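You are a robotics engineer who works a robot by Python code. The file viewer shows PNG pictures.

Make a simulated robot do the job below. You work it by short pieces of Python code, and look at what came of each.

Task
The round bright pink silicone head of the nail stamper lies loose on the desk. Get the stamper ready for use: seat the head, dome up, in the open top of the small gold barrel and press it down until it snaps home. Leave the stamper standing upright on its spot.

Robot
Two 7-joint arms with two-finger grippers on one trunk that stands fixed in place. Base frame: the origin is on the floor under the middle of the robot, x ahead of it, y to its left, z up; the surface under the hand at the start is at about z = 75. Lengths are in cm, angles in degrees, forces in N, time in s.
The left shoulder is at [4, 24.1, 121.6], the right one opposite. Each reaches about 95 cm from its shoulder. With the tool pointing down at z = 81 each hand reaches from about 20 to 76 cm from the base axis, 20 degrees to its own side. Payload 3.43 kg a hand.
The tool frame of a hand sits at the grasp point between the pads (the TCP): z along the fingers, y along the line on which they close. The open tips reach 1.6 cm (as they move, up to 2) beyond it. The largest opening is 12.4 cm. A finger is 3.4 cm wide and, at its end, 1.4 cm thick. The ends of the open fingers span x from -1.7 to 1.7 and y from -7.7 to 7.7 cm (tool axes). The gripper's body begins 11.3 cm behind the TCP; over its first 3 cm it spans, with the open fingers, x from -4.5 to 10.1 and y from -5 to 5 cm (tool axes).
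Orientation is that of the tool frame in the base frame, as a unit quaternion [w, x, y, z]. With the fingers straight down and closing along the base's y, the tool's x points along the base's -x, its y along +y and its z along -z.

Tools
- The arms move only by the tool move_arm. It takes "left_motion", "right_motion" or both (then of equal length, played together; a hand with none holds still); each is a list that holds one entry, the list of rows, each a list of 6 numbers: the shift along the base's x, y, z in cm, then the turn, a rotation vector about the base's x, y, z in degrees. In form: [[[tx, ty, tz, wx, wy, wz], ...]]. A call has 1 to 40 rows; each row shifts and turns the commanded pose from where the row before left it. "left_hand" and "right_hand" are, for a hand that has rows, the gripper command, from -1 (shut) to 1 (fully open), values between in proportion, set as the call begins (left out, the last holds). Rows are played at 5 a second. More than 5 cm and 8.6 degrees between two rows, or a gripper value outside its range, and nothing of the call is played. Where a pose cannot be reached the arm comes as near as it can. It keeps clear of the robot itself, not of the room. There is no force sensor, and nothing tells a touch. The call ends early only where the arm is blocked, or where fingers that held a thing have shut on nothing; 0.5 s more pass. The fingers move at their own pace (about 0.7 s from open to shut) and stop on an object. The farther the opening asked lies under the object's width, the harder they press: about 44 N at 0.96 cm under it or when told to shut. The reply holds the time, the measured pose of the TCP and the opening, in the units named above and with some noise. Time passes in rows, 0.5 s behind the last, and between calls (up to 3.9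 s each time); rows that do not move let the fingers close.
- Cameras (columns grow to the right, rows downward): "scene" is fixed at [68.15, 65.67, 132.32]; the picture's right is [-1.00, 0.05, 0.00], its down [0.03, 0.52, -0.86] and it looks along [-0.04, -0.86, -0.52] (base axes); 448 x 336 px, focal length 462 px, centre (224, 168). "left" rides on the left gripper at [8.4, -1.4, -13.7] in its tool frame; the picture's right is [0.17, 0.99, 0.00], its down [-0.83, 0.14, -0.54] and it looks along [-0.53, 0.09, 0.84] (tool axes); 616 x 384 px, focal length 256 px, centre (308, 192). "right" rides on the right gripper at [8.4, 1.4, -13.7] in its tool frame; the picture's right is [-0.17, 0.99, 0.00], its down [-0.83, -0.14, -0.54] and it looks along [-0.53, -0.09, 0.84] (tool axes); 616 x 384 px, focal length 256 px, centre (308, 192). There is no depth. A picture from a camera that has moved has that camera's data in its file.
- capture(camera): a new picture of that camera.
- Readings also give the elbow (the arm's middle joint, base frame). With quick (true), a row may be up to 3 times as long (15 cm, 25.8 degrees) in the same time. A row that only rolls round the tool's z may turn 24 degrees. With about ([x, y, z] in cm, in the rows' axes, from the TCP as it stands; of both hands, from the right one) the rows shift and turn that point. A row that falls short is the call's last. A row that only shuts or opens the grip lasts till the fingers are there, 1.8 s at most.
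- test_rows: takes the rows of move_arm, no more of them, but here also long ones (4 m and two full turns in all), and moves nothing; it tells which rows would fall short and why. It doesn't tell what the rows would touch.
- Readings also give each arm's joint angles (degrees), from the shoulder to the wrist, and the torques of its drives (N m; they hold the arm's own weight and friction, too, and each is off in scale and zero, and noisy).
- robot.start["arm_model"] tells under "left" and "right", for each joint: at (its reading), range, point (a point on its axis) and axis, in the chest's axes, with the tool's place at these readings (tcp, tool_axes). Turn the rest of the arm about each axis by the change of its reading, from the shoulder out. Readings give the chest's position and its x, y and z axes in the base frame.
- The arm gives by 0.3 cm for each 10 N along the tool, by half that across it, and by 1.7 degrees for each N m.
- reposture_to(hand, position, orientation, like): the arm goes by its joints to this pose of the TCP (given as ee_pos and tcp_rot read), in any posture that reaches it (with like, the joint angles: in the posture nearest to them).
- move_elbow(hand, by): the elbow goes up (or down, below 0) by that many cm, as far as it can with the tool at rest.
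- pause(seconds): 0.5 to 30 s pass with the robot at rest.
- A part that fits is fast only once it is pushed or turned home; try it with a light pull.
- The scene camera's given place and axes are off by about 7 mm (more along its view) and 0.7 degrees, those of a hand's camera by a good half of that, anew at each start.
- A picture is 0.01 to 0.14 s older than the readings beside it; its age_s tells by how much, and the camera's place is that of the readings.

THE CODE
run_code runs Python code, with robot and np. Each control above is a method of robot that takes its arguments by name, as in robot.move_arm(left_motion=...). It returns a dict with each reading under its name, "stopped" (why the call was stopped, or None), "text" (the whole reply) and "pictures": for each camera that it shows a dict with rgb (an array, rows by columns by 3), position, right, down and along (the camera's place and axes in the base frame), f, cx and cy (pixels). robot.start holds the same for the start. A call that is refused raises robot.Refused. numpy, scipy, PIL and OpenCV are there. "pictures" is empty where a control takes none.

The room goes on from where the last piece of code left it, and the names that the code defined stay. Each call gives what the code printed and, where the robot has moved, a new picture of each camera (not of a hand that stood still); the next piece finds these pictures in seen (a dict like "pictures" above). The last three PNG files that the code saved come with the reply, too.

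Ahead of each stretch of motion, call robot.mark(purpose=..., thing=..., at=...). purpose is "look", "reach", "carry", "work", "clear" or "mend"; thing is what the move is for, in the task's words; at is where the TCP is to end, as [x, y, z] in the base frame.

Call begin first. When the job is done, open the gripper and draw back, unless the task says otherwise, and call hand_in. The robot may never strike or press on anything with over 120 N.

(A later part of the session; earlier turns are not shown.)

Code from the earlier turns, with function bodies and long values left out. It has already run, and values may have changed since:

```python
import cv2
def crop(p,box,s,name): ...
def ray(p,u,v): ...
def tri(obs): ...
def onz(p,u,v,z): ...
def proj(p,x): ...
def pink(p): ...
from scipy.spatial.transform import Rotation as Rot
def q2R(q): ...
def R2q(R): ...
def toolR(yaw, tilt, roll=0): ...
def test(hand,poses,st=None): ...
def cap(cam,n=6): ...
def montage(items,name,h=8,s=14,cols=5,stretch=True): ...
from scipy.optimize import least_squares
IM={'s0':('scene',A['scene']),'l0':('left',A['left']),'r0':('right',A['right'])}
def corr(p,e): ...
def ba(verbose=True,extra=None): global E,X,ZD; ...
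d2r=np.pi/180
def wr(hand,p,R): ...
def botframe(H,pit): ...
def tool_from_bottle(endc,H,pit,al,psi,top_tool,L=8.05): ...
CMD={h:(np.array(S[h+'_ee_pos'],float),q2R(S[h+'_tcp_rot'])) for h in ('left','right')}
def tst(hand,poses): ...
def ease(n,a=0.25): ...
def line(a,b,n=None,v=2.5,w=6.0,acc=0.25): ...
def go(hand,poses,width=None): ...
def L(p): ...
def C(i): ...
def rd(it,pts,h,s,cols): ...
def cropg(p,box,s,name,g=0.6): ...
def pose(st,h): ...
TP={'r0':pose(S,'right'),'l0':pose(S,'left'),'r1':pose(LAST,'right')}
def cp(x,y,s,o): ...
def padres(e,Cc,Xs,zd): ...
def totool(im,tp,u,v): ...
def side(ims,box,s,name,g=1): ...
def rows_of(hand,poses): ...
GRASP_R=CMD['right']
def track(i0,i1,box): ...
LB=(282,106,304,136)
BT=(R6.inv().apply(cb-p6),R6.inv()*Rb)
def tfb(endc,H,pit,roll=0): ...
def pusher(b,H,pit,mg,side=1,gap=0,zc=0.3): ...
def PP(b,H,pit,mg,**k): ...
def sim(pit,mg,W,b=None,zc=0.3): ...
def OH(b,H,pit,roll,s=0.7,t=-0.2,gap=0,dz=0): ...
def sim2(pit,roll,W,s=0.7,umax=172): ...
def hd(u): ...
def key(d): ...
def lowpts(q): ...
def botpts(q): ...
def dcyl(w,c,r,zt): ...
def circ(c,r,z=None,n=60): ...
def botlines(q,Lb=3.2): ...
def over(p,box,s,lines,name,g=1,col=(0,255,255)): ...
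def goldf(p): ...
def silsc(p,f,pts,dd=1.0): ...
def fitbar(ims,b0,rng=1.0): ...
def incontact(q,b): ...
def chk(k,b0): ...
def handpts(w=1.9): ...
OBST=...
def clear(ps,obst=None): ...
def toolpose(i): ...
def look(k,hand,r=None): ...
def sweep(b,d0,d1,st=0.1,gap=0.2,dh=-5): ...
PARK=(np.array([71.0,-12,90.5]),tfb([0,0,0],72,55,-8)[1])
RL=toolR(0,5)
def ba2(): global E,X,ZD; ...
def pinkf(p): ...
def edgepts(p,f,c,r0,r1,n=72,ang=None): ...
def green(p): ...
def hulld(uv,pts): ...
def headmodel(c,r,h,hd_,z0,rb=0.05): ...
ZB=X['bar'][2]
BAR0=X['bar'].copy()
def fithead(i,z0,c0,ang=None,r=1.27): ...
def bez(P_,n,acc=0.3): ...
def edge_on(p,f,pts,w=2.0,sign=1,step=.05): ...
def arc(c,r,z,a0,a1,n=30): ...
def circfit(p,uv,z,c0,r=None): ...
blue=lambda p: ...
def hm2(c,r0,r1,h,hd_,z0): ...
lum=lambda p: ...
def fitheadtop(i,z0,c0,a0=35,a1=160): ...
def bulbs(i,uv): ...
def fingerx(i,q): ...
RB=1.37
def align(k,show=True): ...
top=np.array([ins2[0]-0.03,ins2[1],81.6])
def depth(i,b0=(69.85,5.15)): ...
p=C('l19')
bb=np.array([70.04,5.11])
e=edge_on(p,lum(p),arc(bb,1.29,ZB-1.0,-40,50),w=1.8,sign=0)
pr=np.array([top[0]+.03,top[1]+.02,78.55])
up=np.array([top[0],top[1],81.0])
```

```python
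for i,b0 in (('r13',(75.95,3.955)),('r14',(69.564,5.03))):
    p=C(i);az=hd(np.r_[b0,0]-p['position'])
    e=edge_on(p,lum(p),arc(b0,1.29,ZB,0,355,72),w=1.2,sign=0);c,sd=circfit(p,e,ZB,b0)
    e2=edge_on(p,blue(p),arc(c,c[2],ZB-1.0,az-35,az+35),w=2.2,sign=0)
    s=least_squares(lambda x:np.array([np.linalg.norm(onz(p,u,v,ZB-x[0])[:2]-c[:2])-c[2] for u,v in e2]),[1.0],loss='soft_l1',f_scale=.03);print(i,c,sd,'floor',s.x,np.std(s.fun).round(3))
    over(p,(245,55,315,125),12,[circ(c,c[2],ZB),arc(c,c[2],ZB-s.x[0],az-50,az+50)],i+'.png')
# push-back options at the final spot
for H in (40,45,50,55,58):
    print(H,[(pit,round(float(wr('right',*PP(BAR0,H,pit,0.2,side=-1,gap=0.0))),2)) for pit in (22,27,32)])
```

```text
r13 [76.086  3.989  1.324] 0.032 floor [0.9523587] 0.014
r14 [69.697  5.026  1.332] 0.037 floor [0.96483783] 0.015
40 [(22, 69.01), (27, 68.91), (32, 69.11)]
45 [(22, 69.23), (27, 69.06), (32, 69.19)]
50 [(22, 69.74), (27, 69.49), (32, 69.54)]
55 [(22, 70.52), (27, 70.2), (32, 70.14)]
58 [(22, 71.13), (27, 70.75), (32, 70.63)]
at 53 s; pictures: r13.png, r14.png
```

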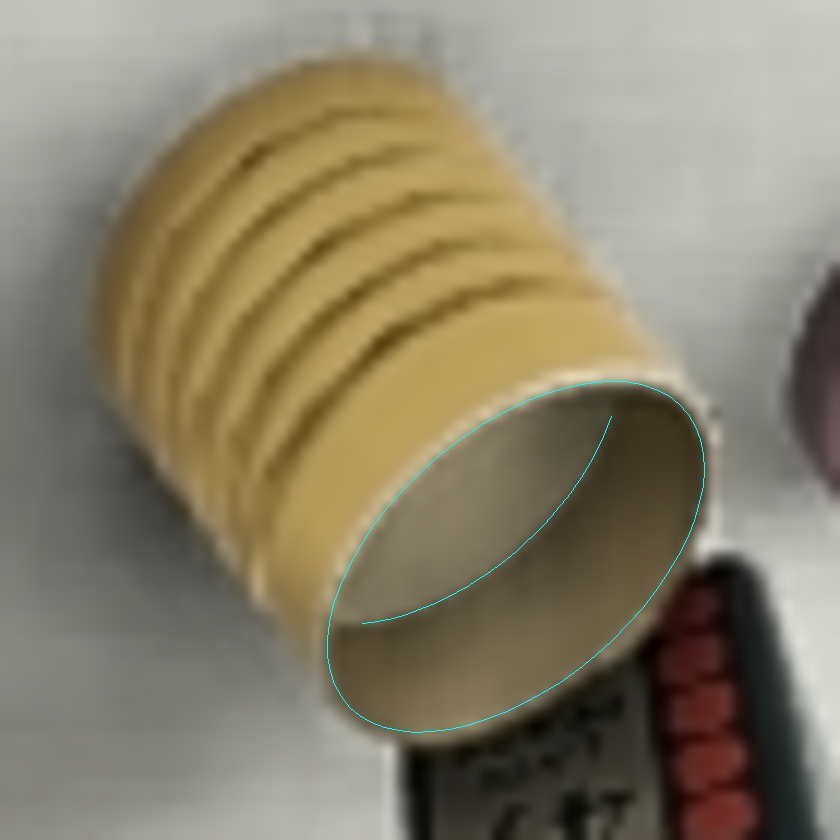

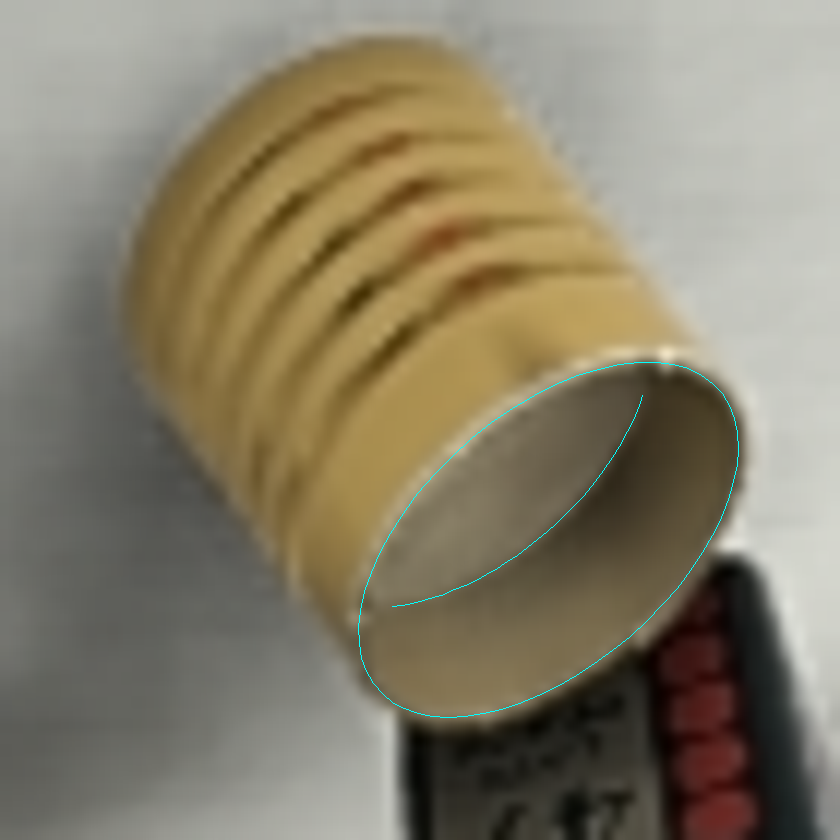

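```python
homeL=np.array([58,22,97.])
robot.mark(purpose='clear',thing='nail stamper',at=L(homeL))
p0=CMD['left'][0]
r=go('left',[(p,RL) for p in bez([p0,p0+[0,0,9],homeL],12)])
IM['s29']=('scene',cap('scene'));b=fitbar(['s29'],[69.75,5.15],.5);TGT=fitbar(['s0'],BAR0,.5);print(b,TGT)
cropg(C('s29'),(184,245,224,285),20,'a.png',.9)
KD=np.array([0,8,12,16,19,23,30]);KH=np.array([86,83,75,64,55,49,49.]);KP=np.array([68,68,54,38,31,29,29.]);KM=np.array([-.9,-.9,-.5,0.1,.35,.4,.4])
def back(b,d0,dH=0,st=0.1,dend=None):
    b=np.array(b[:2],float);out=[];d=d0
    while d<30:
        H=np.interp(d,KD,KH)+dH*np.interp(d,[d0,d0+1.5,30],[0 if d0>0 else 1,1,1])*np.interp(d,[17,23],[1,0.5]);pit=np.interp(d,KD,KP);u=np.array([np.sin(H*d2r),-np.cos(H*d2r)])
        out.append((d,b.copy(),PP(b,H,pit,np.interp(d,KD,KM),side=-1,gap=0,zc=0.5),u,H))
        if (TGT-b)@u<st/2: break
        b=b+st*u;d+=st
    return out
for dH in (-2,0,2): o=back(b,0,dH);print(dH,o[-1][0],o[-1][1]-TGT)
OBST.pop('head',None)
o=back(b,0,0)
for d,bb,q,u,H in o[::20]+o[-1:]: print(round(d,1),bb.round(1),round(H),q[0].round(1),round(wr('right',*q),1),clear([q]))
```

```text
t 55.6 stopped None pos [57.87, 22.07, 96.97] err [-0.13  0.07 -0.03] [-0.22 -0.16 -0.12] w 3.37
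  q [74.5, 40.3, -68.0, 95.2, 118.0, -123.4, 93.5] tq [21.9, 1.5, 7.76, 0.82, 0.04, -0.05, 0.3] elbow [33.16, 45.54, 114.89]
[69.73428192  5.25534693] [91.2798065  -1.47212595]
-2 22.700000000000053 [-0.61836538 -0.65601734]
0 23.000000000000057 [-0.17404997 -0.15374836]
2 23.30000000000006 [0.25253835 0.36193524]
0 [69.7  5.3] 86 [66.7  2.9 82.9] 59.0 {'mini': 2.94, 'stand': 9.81, 'timer': 26.74, 'rack': 19.74, 'desk': 0.5}
2.0 [71.7  5.1] 85 [68.6  2.8 82.9] 60.7 {'mini': 1.96, 'stand': 7.9, 'timer': 24.78, 'rack': 17.87, 'desk': 0.5}
4.0 [73.7  4.9] 84 [70.6  2.7 82.9] 62.4 {'mini': 1.89, 'stand': 6.05, 'timer': 22.83, 'rack': 15.88, 'desk': 0.5}
6.0 [75.7  4.7] 84 [72.6  2.5 82.9] 64.1 {'mini': 2.09, 'stand': 4.33, 'timer': 20.87, 'rack': 13.86, 'desk': 0.5}
8.0 [77.7  4.5] 83 [74.5  2.3 82.9] 65.7 {'mini': 2.33, 'stand': 2.87, 'timer': 18.92, 'rack': 11.86, 'desk': 0.5}
10.0 [79.7  4.2] 79 [76.2  1.6 82.7] 66.1 {'mini': 2.37, 'stand': 1.85, 'timer': 16.94, 'rack': 9.76, 'desk': 0.5}
12.0 [81.6  3.7] 75 [77.8  0.7 82.3] 66.5 {'mini': 2.6, 'stand': 1.63, 'timer': 15.01, 'rack': 7.7, 'desk': 0.5}
14.0 [83.5  3.1] 70 [79.2 -0.1 81.8] 66.6 {'mini': 2.64, 'stand': 1.75, 'timer': 13.22, 'rack': 5.67, 'desk': 0.5}
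16.0 [85.4  2.3] 64 [80.6 -0.9 81.1] 66.9 {'mini': 2.63, 'stand': 3.12, 'timer': 11.6, 'rack': 3.91, 'desk': 0.5}
18.0 [87.1  1.4] 58 [81.9 -1.6 80.7] 67.3 {'mini': 2.75, 'stand': 5.05, 'timer': 9.93, 'rack': 2.86, 'desk': 0.5}
20.0 [88.8  0.2] 53 [83.2 -2.4 80.4] 68.0 {'mini': 2.61, 'stand': 7.13, 'timer': 7.81, 'rack': 2.71, 'desk': 0.5}
22.0 [90.3 -1. ] 50 [84.6 -3.4 80.3] 68.8 {'mini': 2.97, 'stand': 9.21, 'timer': 5.77, 'rack': 3.05, 'desk': 0.5}
23.0 [91.1 -1.6] 49 [85.3 -3.9 80.2] 69.2 {'mini': 3.31, 'stand': 10.24, 'timer': 4.76, 'rack': 3.64, 'desk': 0.5}
at 56 s; pictures: scene, left, a.png
```

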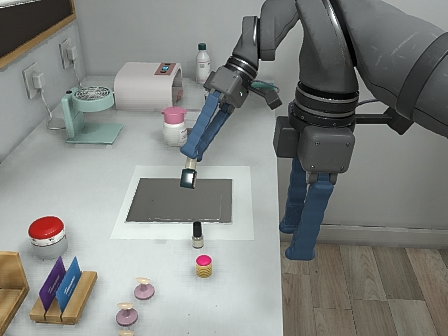

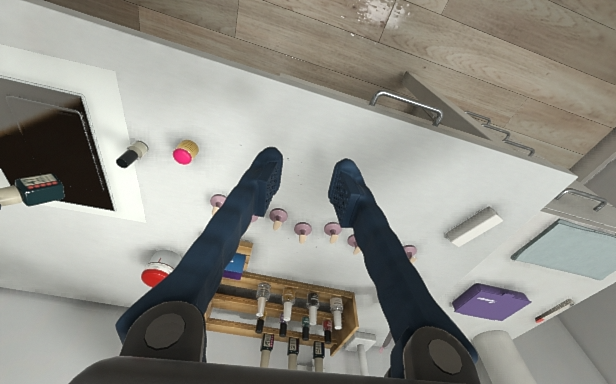

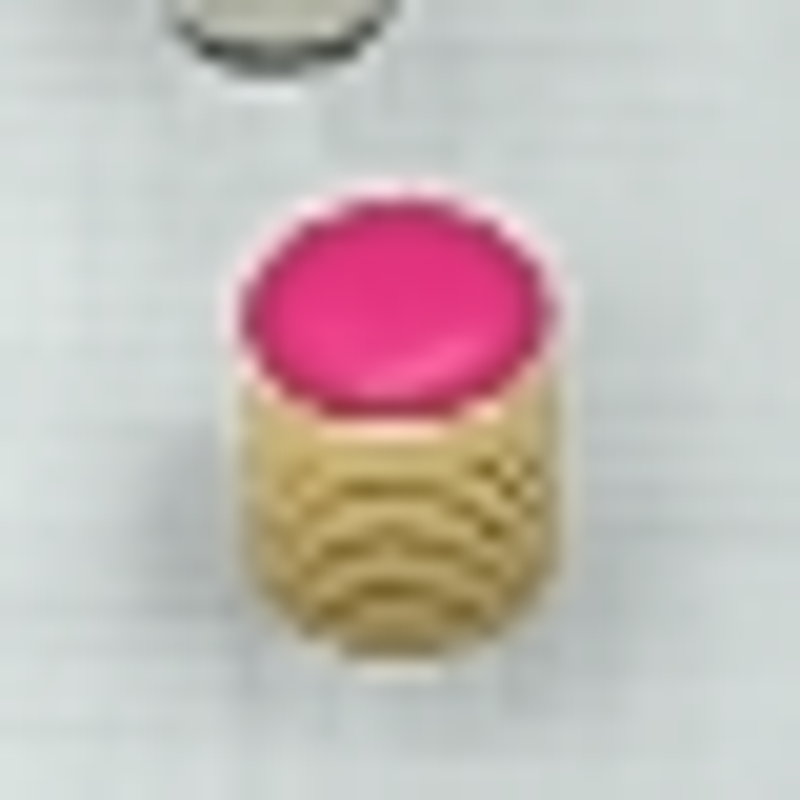

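```python
def dome(i,b0):
    p=C(i);u,v=proj(p,np.r_[b0[:2],ZB+.2]);f=pinkf(p);m=(f>0.2).astype(np.uint8);n,l,st,c=cv2.connectedComponentsWithStats(m)
    js=[j for j in range(1,n) if st[j][4]>25];j=min(js,key=lambda j:np.hypot(*(c[j]-(u,v))));return onz(p,*(c[j]+.5),ZB+.22)[:2].round(2),int(st[j][4])
IM['l29']=('left',cap('left'));IM['r29']=('right',cap('right'));print(dome('s29',b),dome('l29',b),'grip',track('r8','r29',LB))
b=np.array([69.74,5.12]);TGT=np.array([91.29,-1.56])
o=back(b,0,1.0);print(o[-1][1]-TGT)
q0=o[0][2];pre=(q0[0]-np.r_[o[0][3],0]*1.1,q0[1])
n=14;P_=bez([PARK[0],PARK[0]+[-3,8,1],pre[0]+[-1.5,0,9],pre[0]+[-0.5,0,3],pre[0]],n)
rv=(pre[1]*PARK[1].inv()).as_rotvec();app=[(p,Rot.from_rotvec(rv*min(1,s*1.25))*PARK[1]) for p,s in zip(P_,ease(n,.3))]
c=clear(app,dict(OBST,bar=(b,1.4,ZB+.6)));push=line(pre,q0,n=2,acc=.01)+[o[i][2] for i in (4,9,15,22,30,38,46,54,61,66,69,70)]
t=tst('right',app+push+[s[2] for s in o[90::20]]);print(c,t)
def chk2(k,b0):
    look(k,'right');IM[f'l{k}']=('left',cap('left'));ds=dome(f's{k}',b0);print('scene',ds,'left',dome(f'l{k}',b0),'planned',np.round(b0,2),'grip',track('r8',f'r{k}',LB));bb=ds[0]
    Ls=[circ(bb,RB,ZB),circ(bb,RB,ZD)]+botlines(TP[f'r{k}']);u,v=proj(C(f's{k}'),np.r_[bb,ZB]).astype(int)
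    over(C(f's{k}'),(u-30,v-32,u+36,v+30),13,Ls,'b.png');return bb
if 'every' in t and min(c.values())>0.4:
    robot.mark(purpose='reach',thing='nail stamper, with the bottle as a pusher',at=L(pre[0]))
    r=go('right',app)
    robot.mark(purpose='work',thing='nail stamper, slid back to its spot',at=L(o[-1][2][0]))
    if not r['stopped']: r=go('right',push)
    b=chk2(30,o[70][1])
```

```text
(array([69.75,  5.21]), 127) (array([69.63,  5.19]), 208) grip (0.963, array([0.09, 0.1 ]))
[0.07491447 0.02238035]
{'mini': 3.58, 'stand': 10.86, 'timer': 22.34, 'rack': 20.68, 'bar': 1.13, 'desk': 0.5} every row is in reach
t 58.9 stopped None pos [65.65, 2.76, 82.96] err [ 0.03 -0.02  0.03] [ 0.1  -0.17  0.06] w 1.9
  q [92.0, 11.7, -123.2, 78.6, 85.5, -38.6, 108.4] tq [25.93, -1.63, 8.1, -2.19, -0.35, 0.51, -0.02] elbow [40.43, -29.04, 120.9]
t 62.0 stopped None pos [73.74, 2.31, 82.9] err [ 0.15 -0.03 -0.03] [0.01 0.08 0.19] w 1.9
  q [85.1, 5.8, -115.7, 54.0, 103.4, -43.1, 84.3] tq [28.09, -1.63, 7.86, -2.25, -0.17, 0.48, 0.0] elbow [40.32, -25.27, 117.19]
scene (array([76.77,  4.59]), 124) left (array([76.93,  4.7 ]), 109) planned [76.72  4.6 ] grip (0.987, array([ 0.05, -0.18]))
at 62 s; pictures: scene, right, b.png
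```

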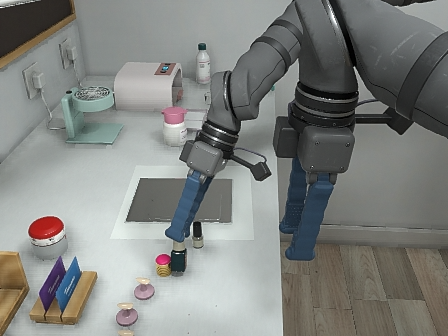

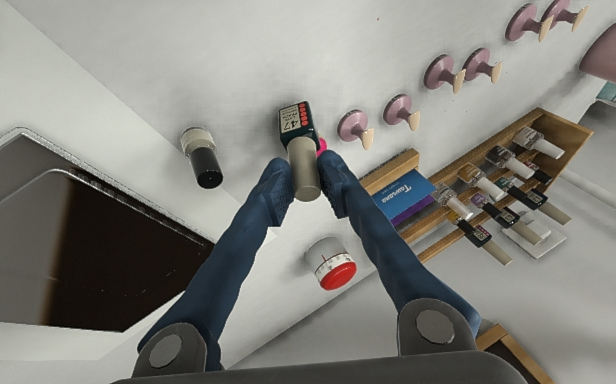

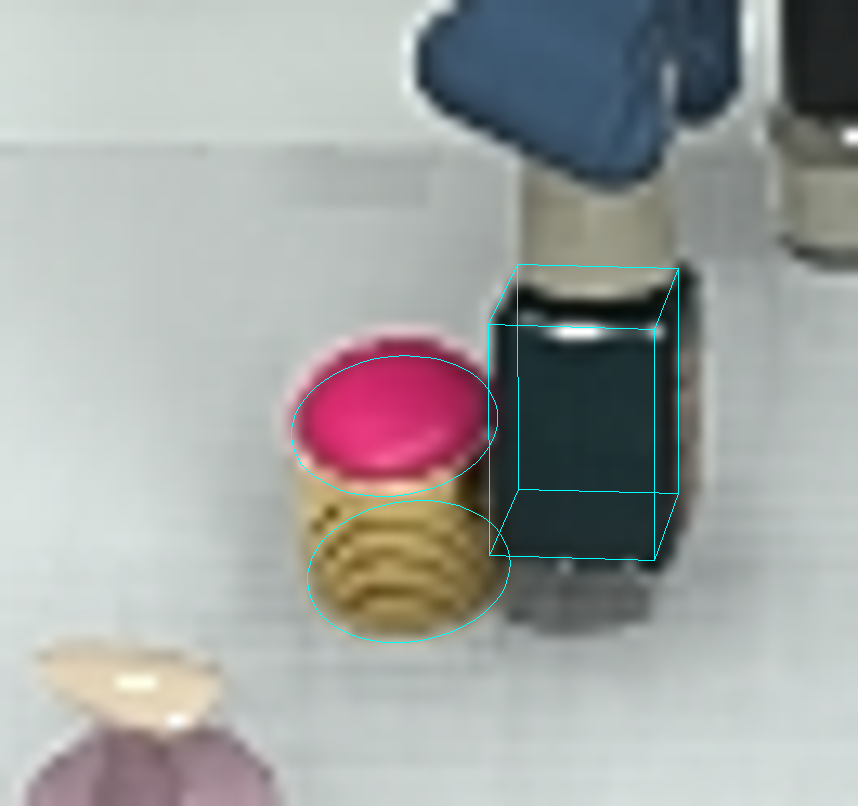

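```python
push=[o[i][2] for i in (72,76,82,89,96,103,110,117,124,131,138,145,151,156,159,160)]
t=tst('right',push);c=clear(push);print(t,c)
if 'every' in t and min(c.values())>0.4:
    r=go('right',push);b=chk2(31,o[160][1])
```

```text
every row is in reach {'mini': 2.11, 'stand': 1.47, 'timer': 11.52, 'rack': 3.85, 'desk': 0.5}
t 65.7 stopped None pos [80.75, -0.88, 81.05] err [ 0.08 -0.03 -0.07] [-0.2   0.01 -0.21] w 1.9
  q [73.3, 10.0, -108.2, 43.7, 102.2, -11.2, 79.3] tq [29.21, -1.52, 6.55, -0.38, -0.06, 1.05, 0.01] elbow [38.97, -27.55, 109.94]
scene (array([85.44,  2.41]), 111) left (array([85.64,  2.53]), 73) planned [85.42  2.48] grip (0.991, array([ 0.08, -0.15]))
at 66 s; pictures: scene, right, b.png
```

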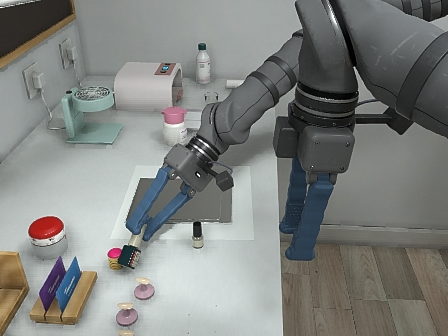

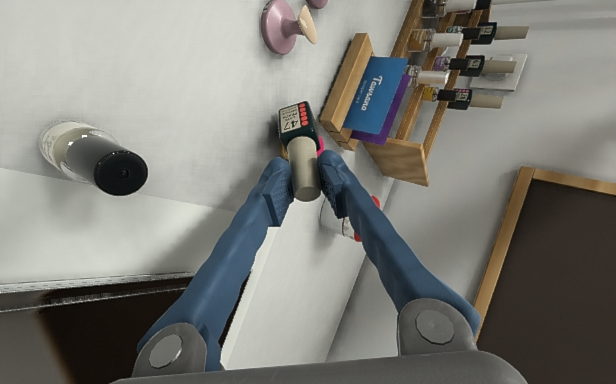

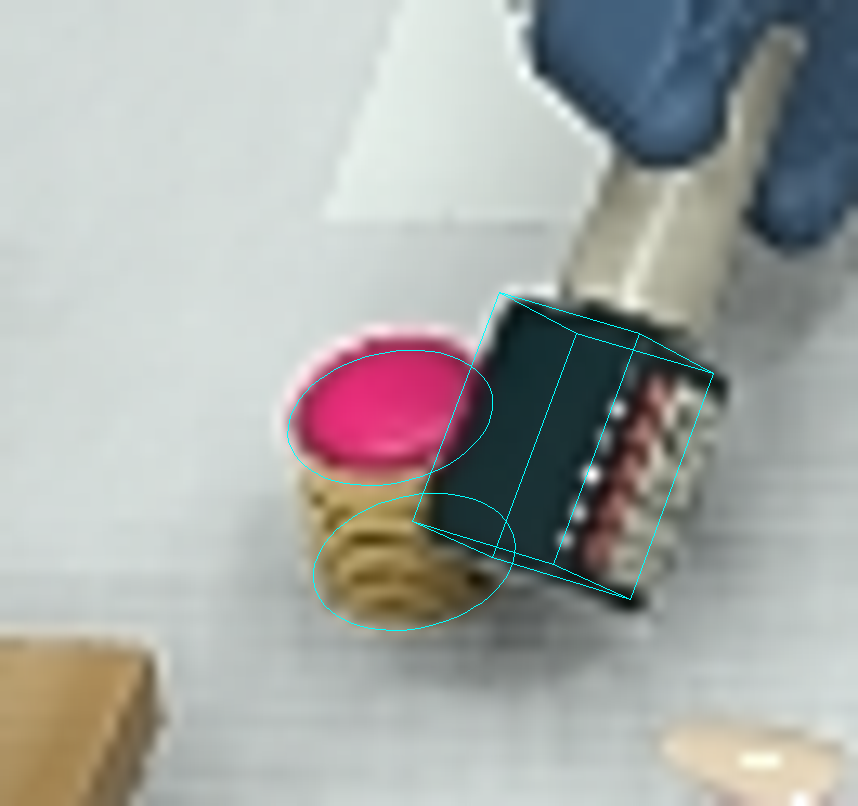

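```python
N=len(o)-1
push=[o[int(round(160+(N-160)*s))][2] for s in ease(14,.25)]
t=tst('right',push);c=clear(push);print(t,c)
if 'every' in t and min(c.values())>0.4:
    r=go('right',push);b=chk2(32,o[-1][1])
    over(C('s32'),(62,215,132,275),14,[circ(TGT,RB,ZB),circ(TGT,RB,ZD)],'a.png')
```

```text
every row is in reach {'mini': 2.64, 'stand': 3.14, 'timer': 4.57, 'rack': 2.53, 'desk': 0.5}
t 69.0 stopped None pos [85.56, -4.0, 80.23] err [-0.01 -0.13 -0.02] [-0.08  0.02 -0.01] w 1.9
  q [70.3, 1.0, -119.9, 25.1, 113.6, 3.0, 82.2] tq [28.36, -2.01, 3.9, -2.87, -0.12, 1.08, -0.01] elbow [38.07, -22.18, 107.62]
scene (array([91.3 , -1.65]), 89) left (array([91.63, -1.73]), 54) planned [91.36 -1.54] grip (0.988, array([ 0.07, -0.23]))
at 69 s; pictures: scene, right, b.png, a.png
```

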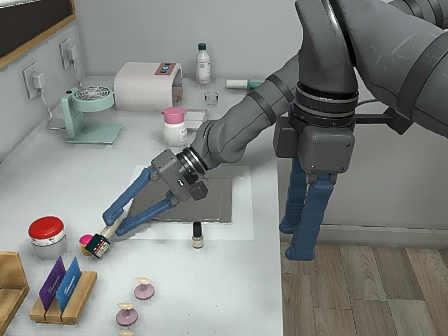

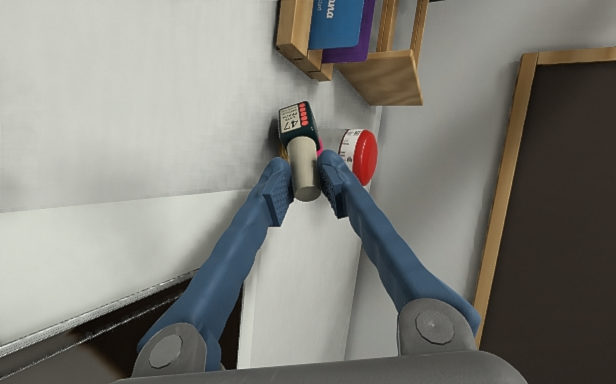

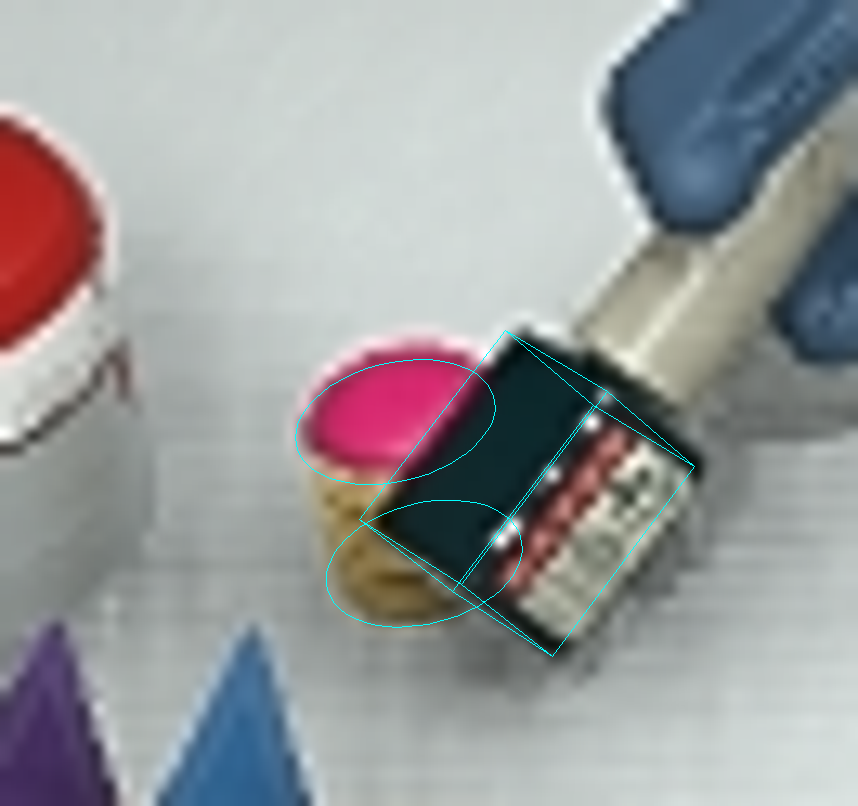

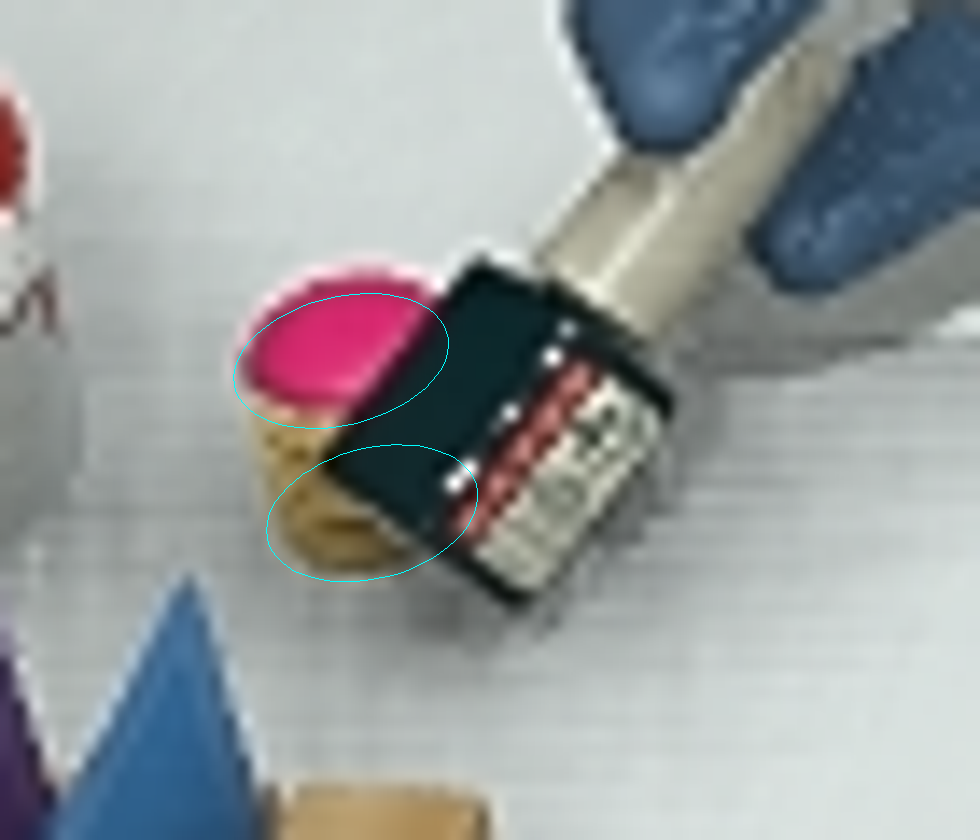

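```python
Rp=toolR(14.5,21);pp=GRASP_R[0]+[-0.25,0.15,-0.05]
p0,R0=CMD['right'];u=np.r_[o[-1][3],0]
n=22;P_=bez([p0,p0-u*3.5+[0,0,2.0],p0-u*3+[-1,0,8],pp+[1,-0.5,7],pp+[0,0,3.5],pp+[0,0,0.6]],n,acc=.2)
rv=(Rp*R0.inv()).as_rotvec();sm=lambda s:np.interp(s,np.linspace(0.08,0.88,21),np.r_[0,ease(20,.2)])
ret=[(p,Rot.from_rotvec(rv*sm(s))*R0) for p,s in zip(P_,ease(n,.2))]
rw=np.array(rows_of('right',ret));print(np.linalg.norm(rw[:,3:],axis=1).max())
t=tst('right',ret+[(pp,Rp)]);c=clear(ret);print(t,c,[clear([q],{'b':(TGT,1.37,ZB+.5)})['b'] for q in ret[:10]])
if 'every' in t and min(c.values())>0.4 and np.linalg.norm(rw[:,3:],axis=1).max()<8.5:
    robot.mark(purpose='carry',thing='nail polish bottle, back to its place',at=L(pp))
    r=go('right',ret);look(33,'right');print(track('r8','r33',LB),'bottom',TP['r33'][0]+TP['r33'][1].apply(BT[0]))
    side(['s0','s33'],(150,185,215,255),9,'a.png');side(['s0','s33'],(60,220,120,275),10,'b.png')
```

```text
7.862922908817052
every row is in reach {'mini': 1.58, 'stand': 5.56, 'timer': 4.66, 'rack': 3.26, 'desk': 0.56} [0.11, 0.38, 0.8, 1.34, 2.01, 2.72, 3.47, 4.27, 5.13, 6.07]
t 73.7 stopped None pos [74.87, -3.45, 83.2] err [0.07 0.04 0.  ] [-0.14  0.06  0.09] w 1.9
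  q [88.7, 1.8, -124.6, 45.6, 117.5, -54.2, 45.1] tq [28.79, -0.48, 5.31, -3.69, -0.26, 0.46, 0.0] elbow [40.64, -22.69, 118.88]
(0.991, array([ 0.01, -0.32])) bottom [75.09540681 -3.8669441  75.7932263 ]
at 74 s; pictures: scene, right, a.png, b.png
```

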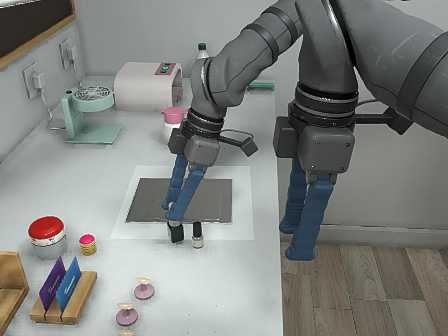

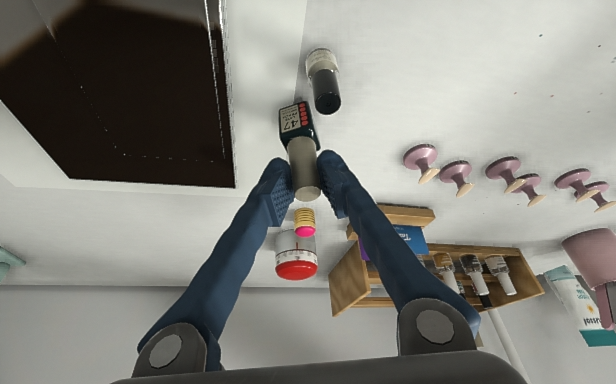

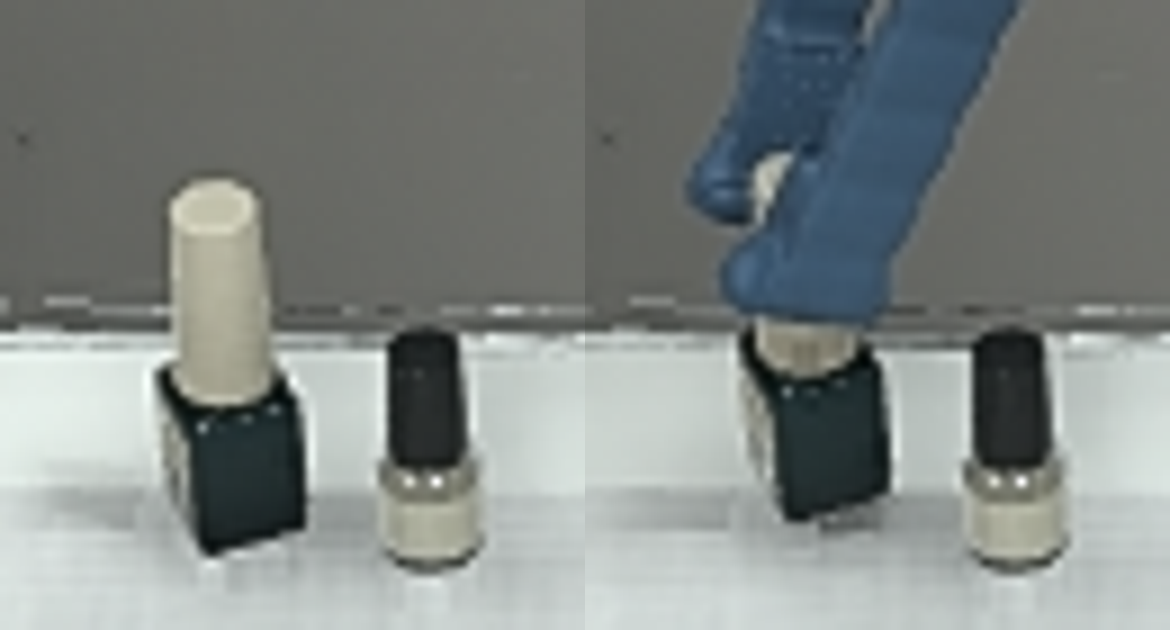

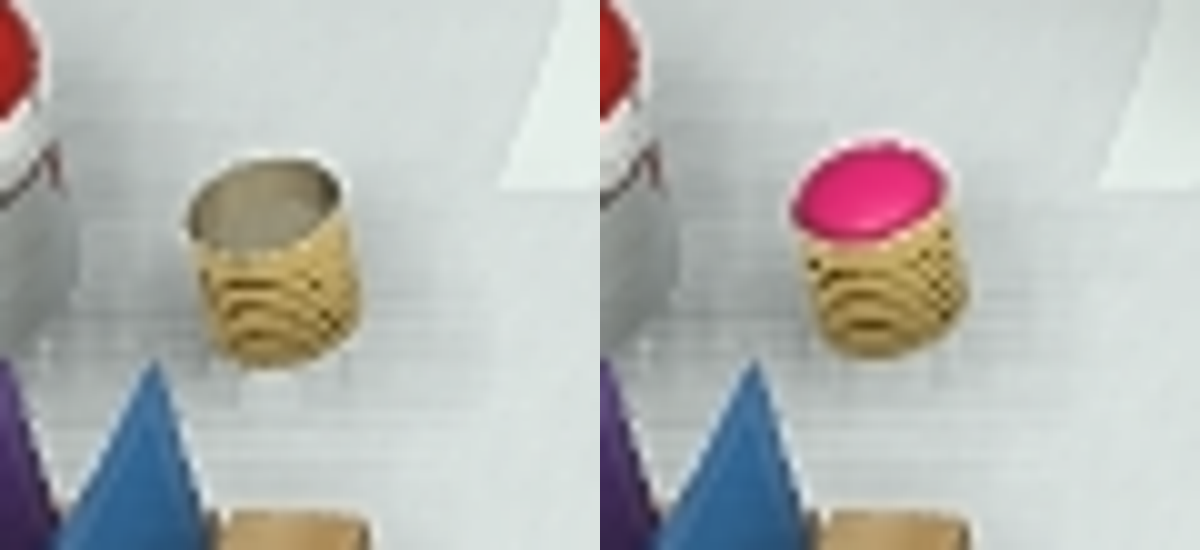

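```python
pd_=pp+[0,0.05,-0.1]
r=go('right',line(CMD['right'],(pd_,Rp),n=3,acc=.3))
homeR=np.array([60,-15,98.])
robot.mark(purpose='clear',thing='nail polish bottle',at=L(homeR))
r=go('right',[CMD['right']],width=4.5)
if r['right_gripper_width']>4:
    r=go('right',[(p,Rp) for p in bez([pd_,pd_+[-2,-0.5,10],homeR],12)])
look(34,'right');IM['l34']=('left',cap('left'))
print('stamper',fitbar(['s34'],TGT,.5),'start',fitbar(['s0'],TGT,.5))
for nm,bx in (('bottle',(165,203,187,248)),('mini',(190,222,205,250)),('timer',(27,214,68,258)),('stand',(133,275,157,301)),('rack',(35,258,98,305)),('plate',(122,176,160,226))): print(nm,track('s0','s34',bx))
side(['s0','s34'],(10,150,270,336),3,'a.png');side(['s29'],(184,245,224,285),14,'b.png');side(['s34'],(67,226,107,266),14,'c.png')
```

```text
t 74.6 stopped None pos [74.91, -3.45, 82.46] err [ 0.11 -0.01 -0.04] [-0.14  0.06  0.09] w 1.9
  q [87.8, 1.4, -124.4, 44.5, 117.3, -54.0, 44.5] tq [27.91, -1.36, 5.85, -3.41, -0.25, 0.44, 0.01] elbow [40.32, -22.31, 118.52]
t 75.4 stopped None pos [74.91, -3.51, 82.46] err [ 0.11 -0.07 -0.04] [-0.14  0.06  0.09] w 4.47
  q [87.7, 1.3, -124.4, 44.4, 117.3, -53.9, 44.5] tq [28.93, -1.43, 5.18, -3.25, -0.22, 0.37, 0.04] elbow [40.26, -22.3, 118.04]
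t 78.2 stopped None pos [60.2, -15.04, 98.07] err [ 0.2  -0.04  0.07] [-0.02 -0.15  0.22] w 4.47
  q [114.3, 34.4, -123.9, 103.7, 104.5, -62.9, 71.7] tq [23.18, -2.17, 8.89, -2.1, -0.24, 0.15, -0.03] elbow [33.79, -42.69, 133.0]
stamper [91.16338947 -1.56135242] start [91.27940465 -1.47080478]
bottle (0.996, array([ 0.2 , -0.37]))
mini (0.998, array([-0.03,  0.04]))
timer (0.998, array([0.02, 0.01]))
stand (0.995, array([ 0.07, -0.  ]))
rack (0.999, array([-0.02,  0.02]))
plate (1.0, array([-0.01,  0.09]))
at 78 s; pictures: scene, right, a.png, b.png, c.png
```

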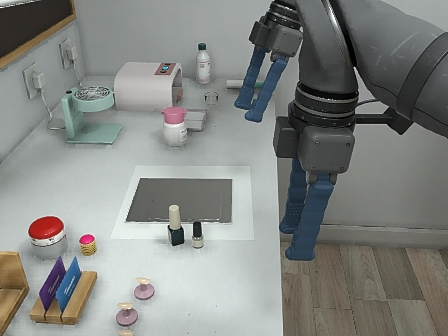

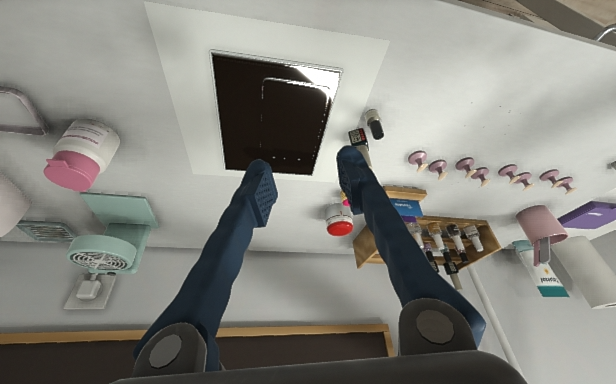

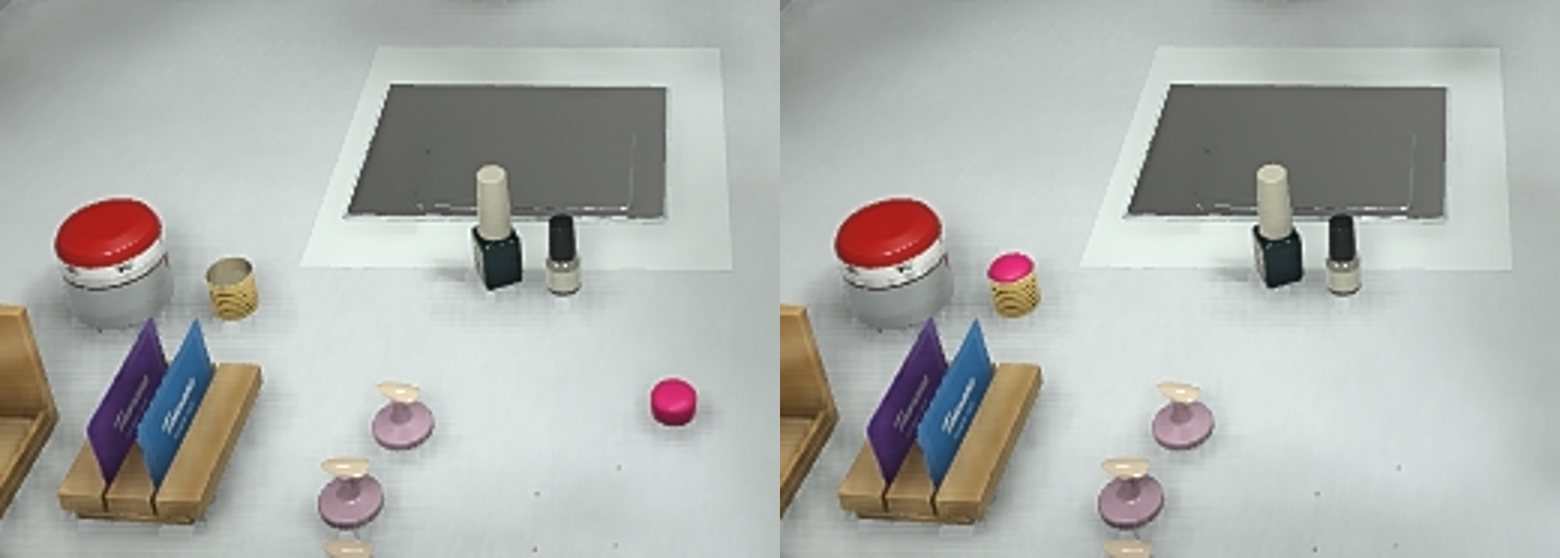

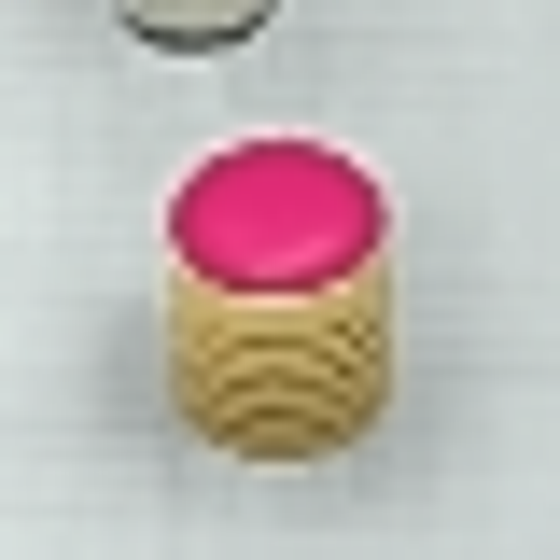

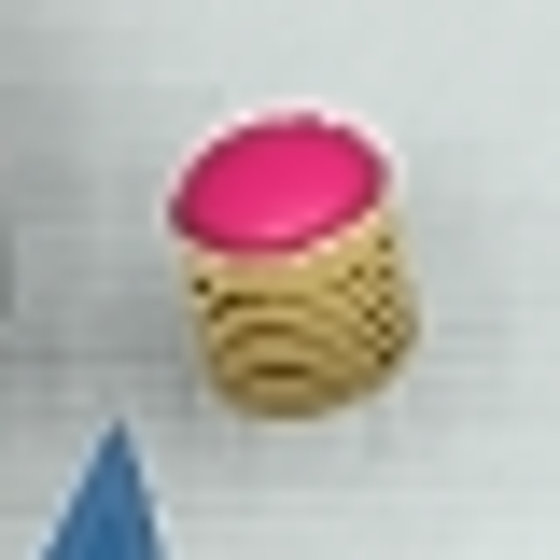

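Request:
hand_in()

```text
Handed in.
```

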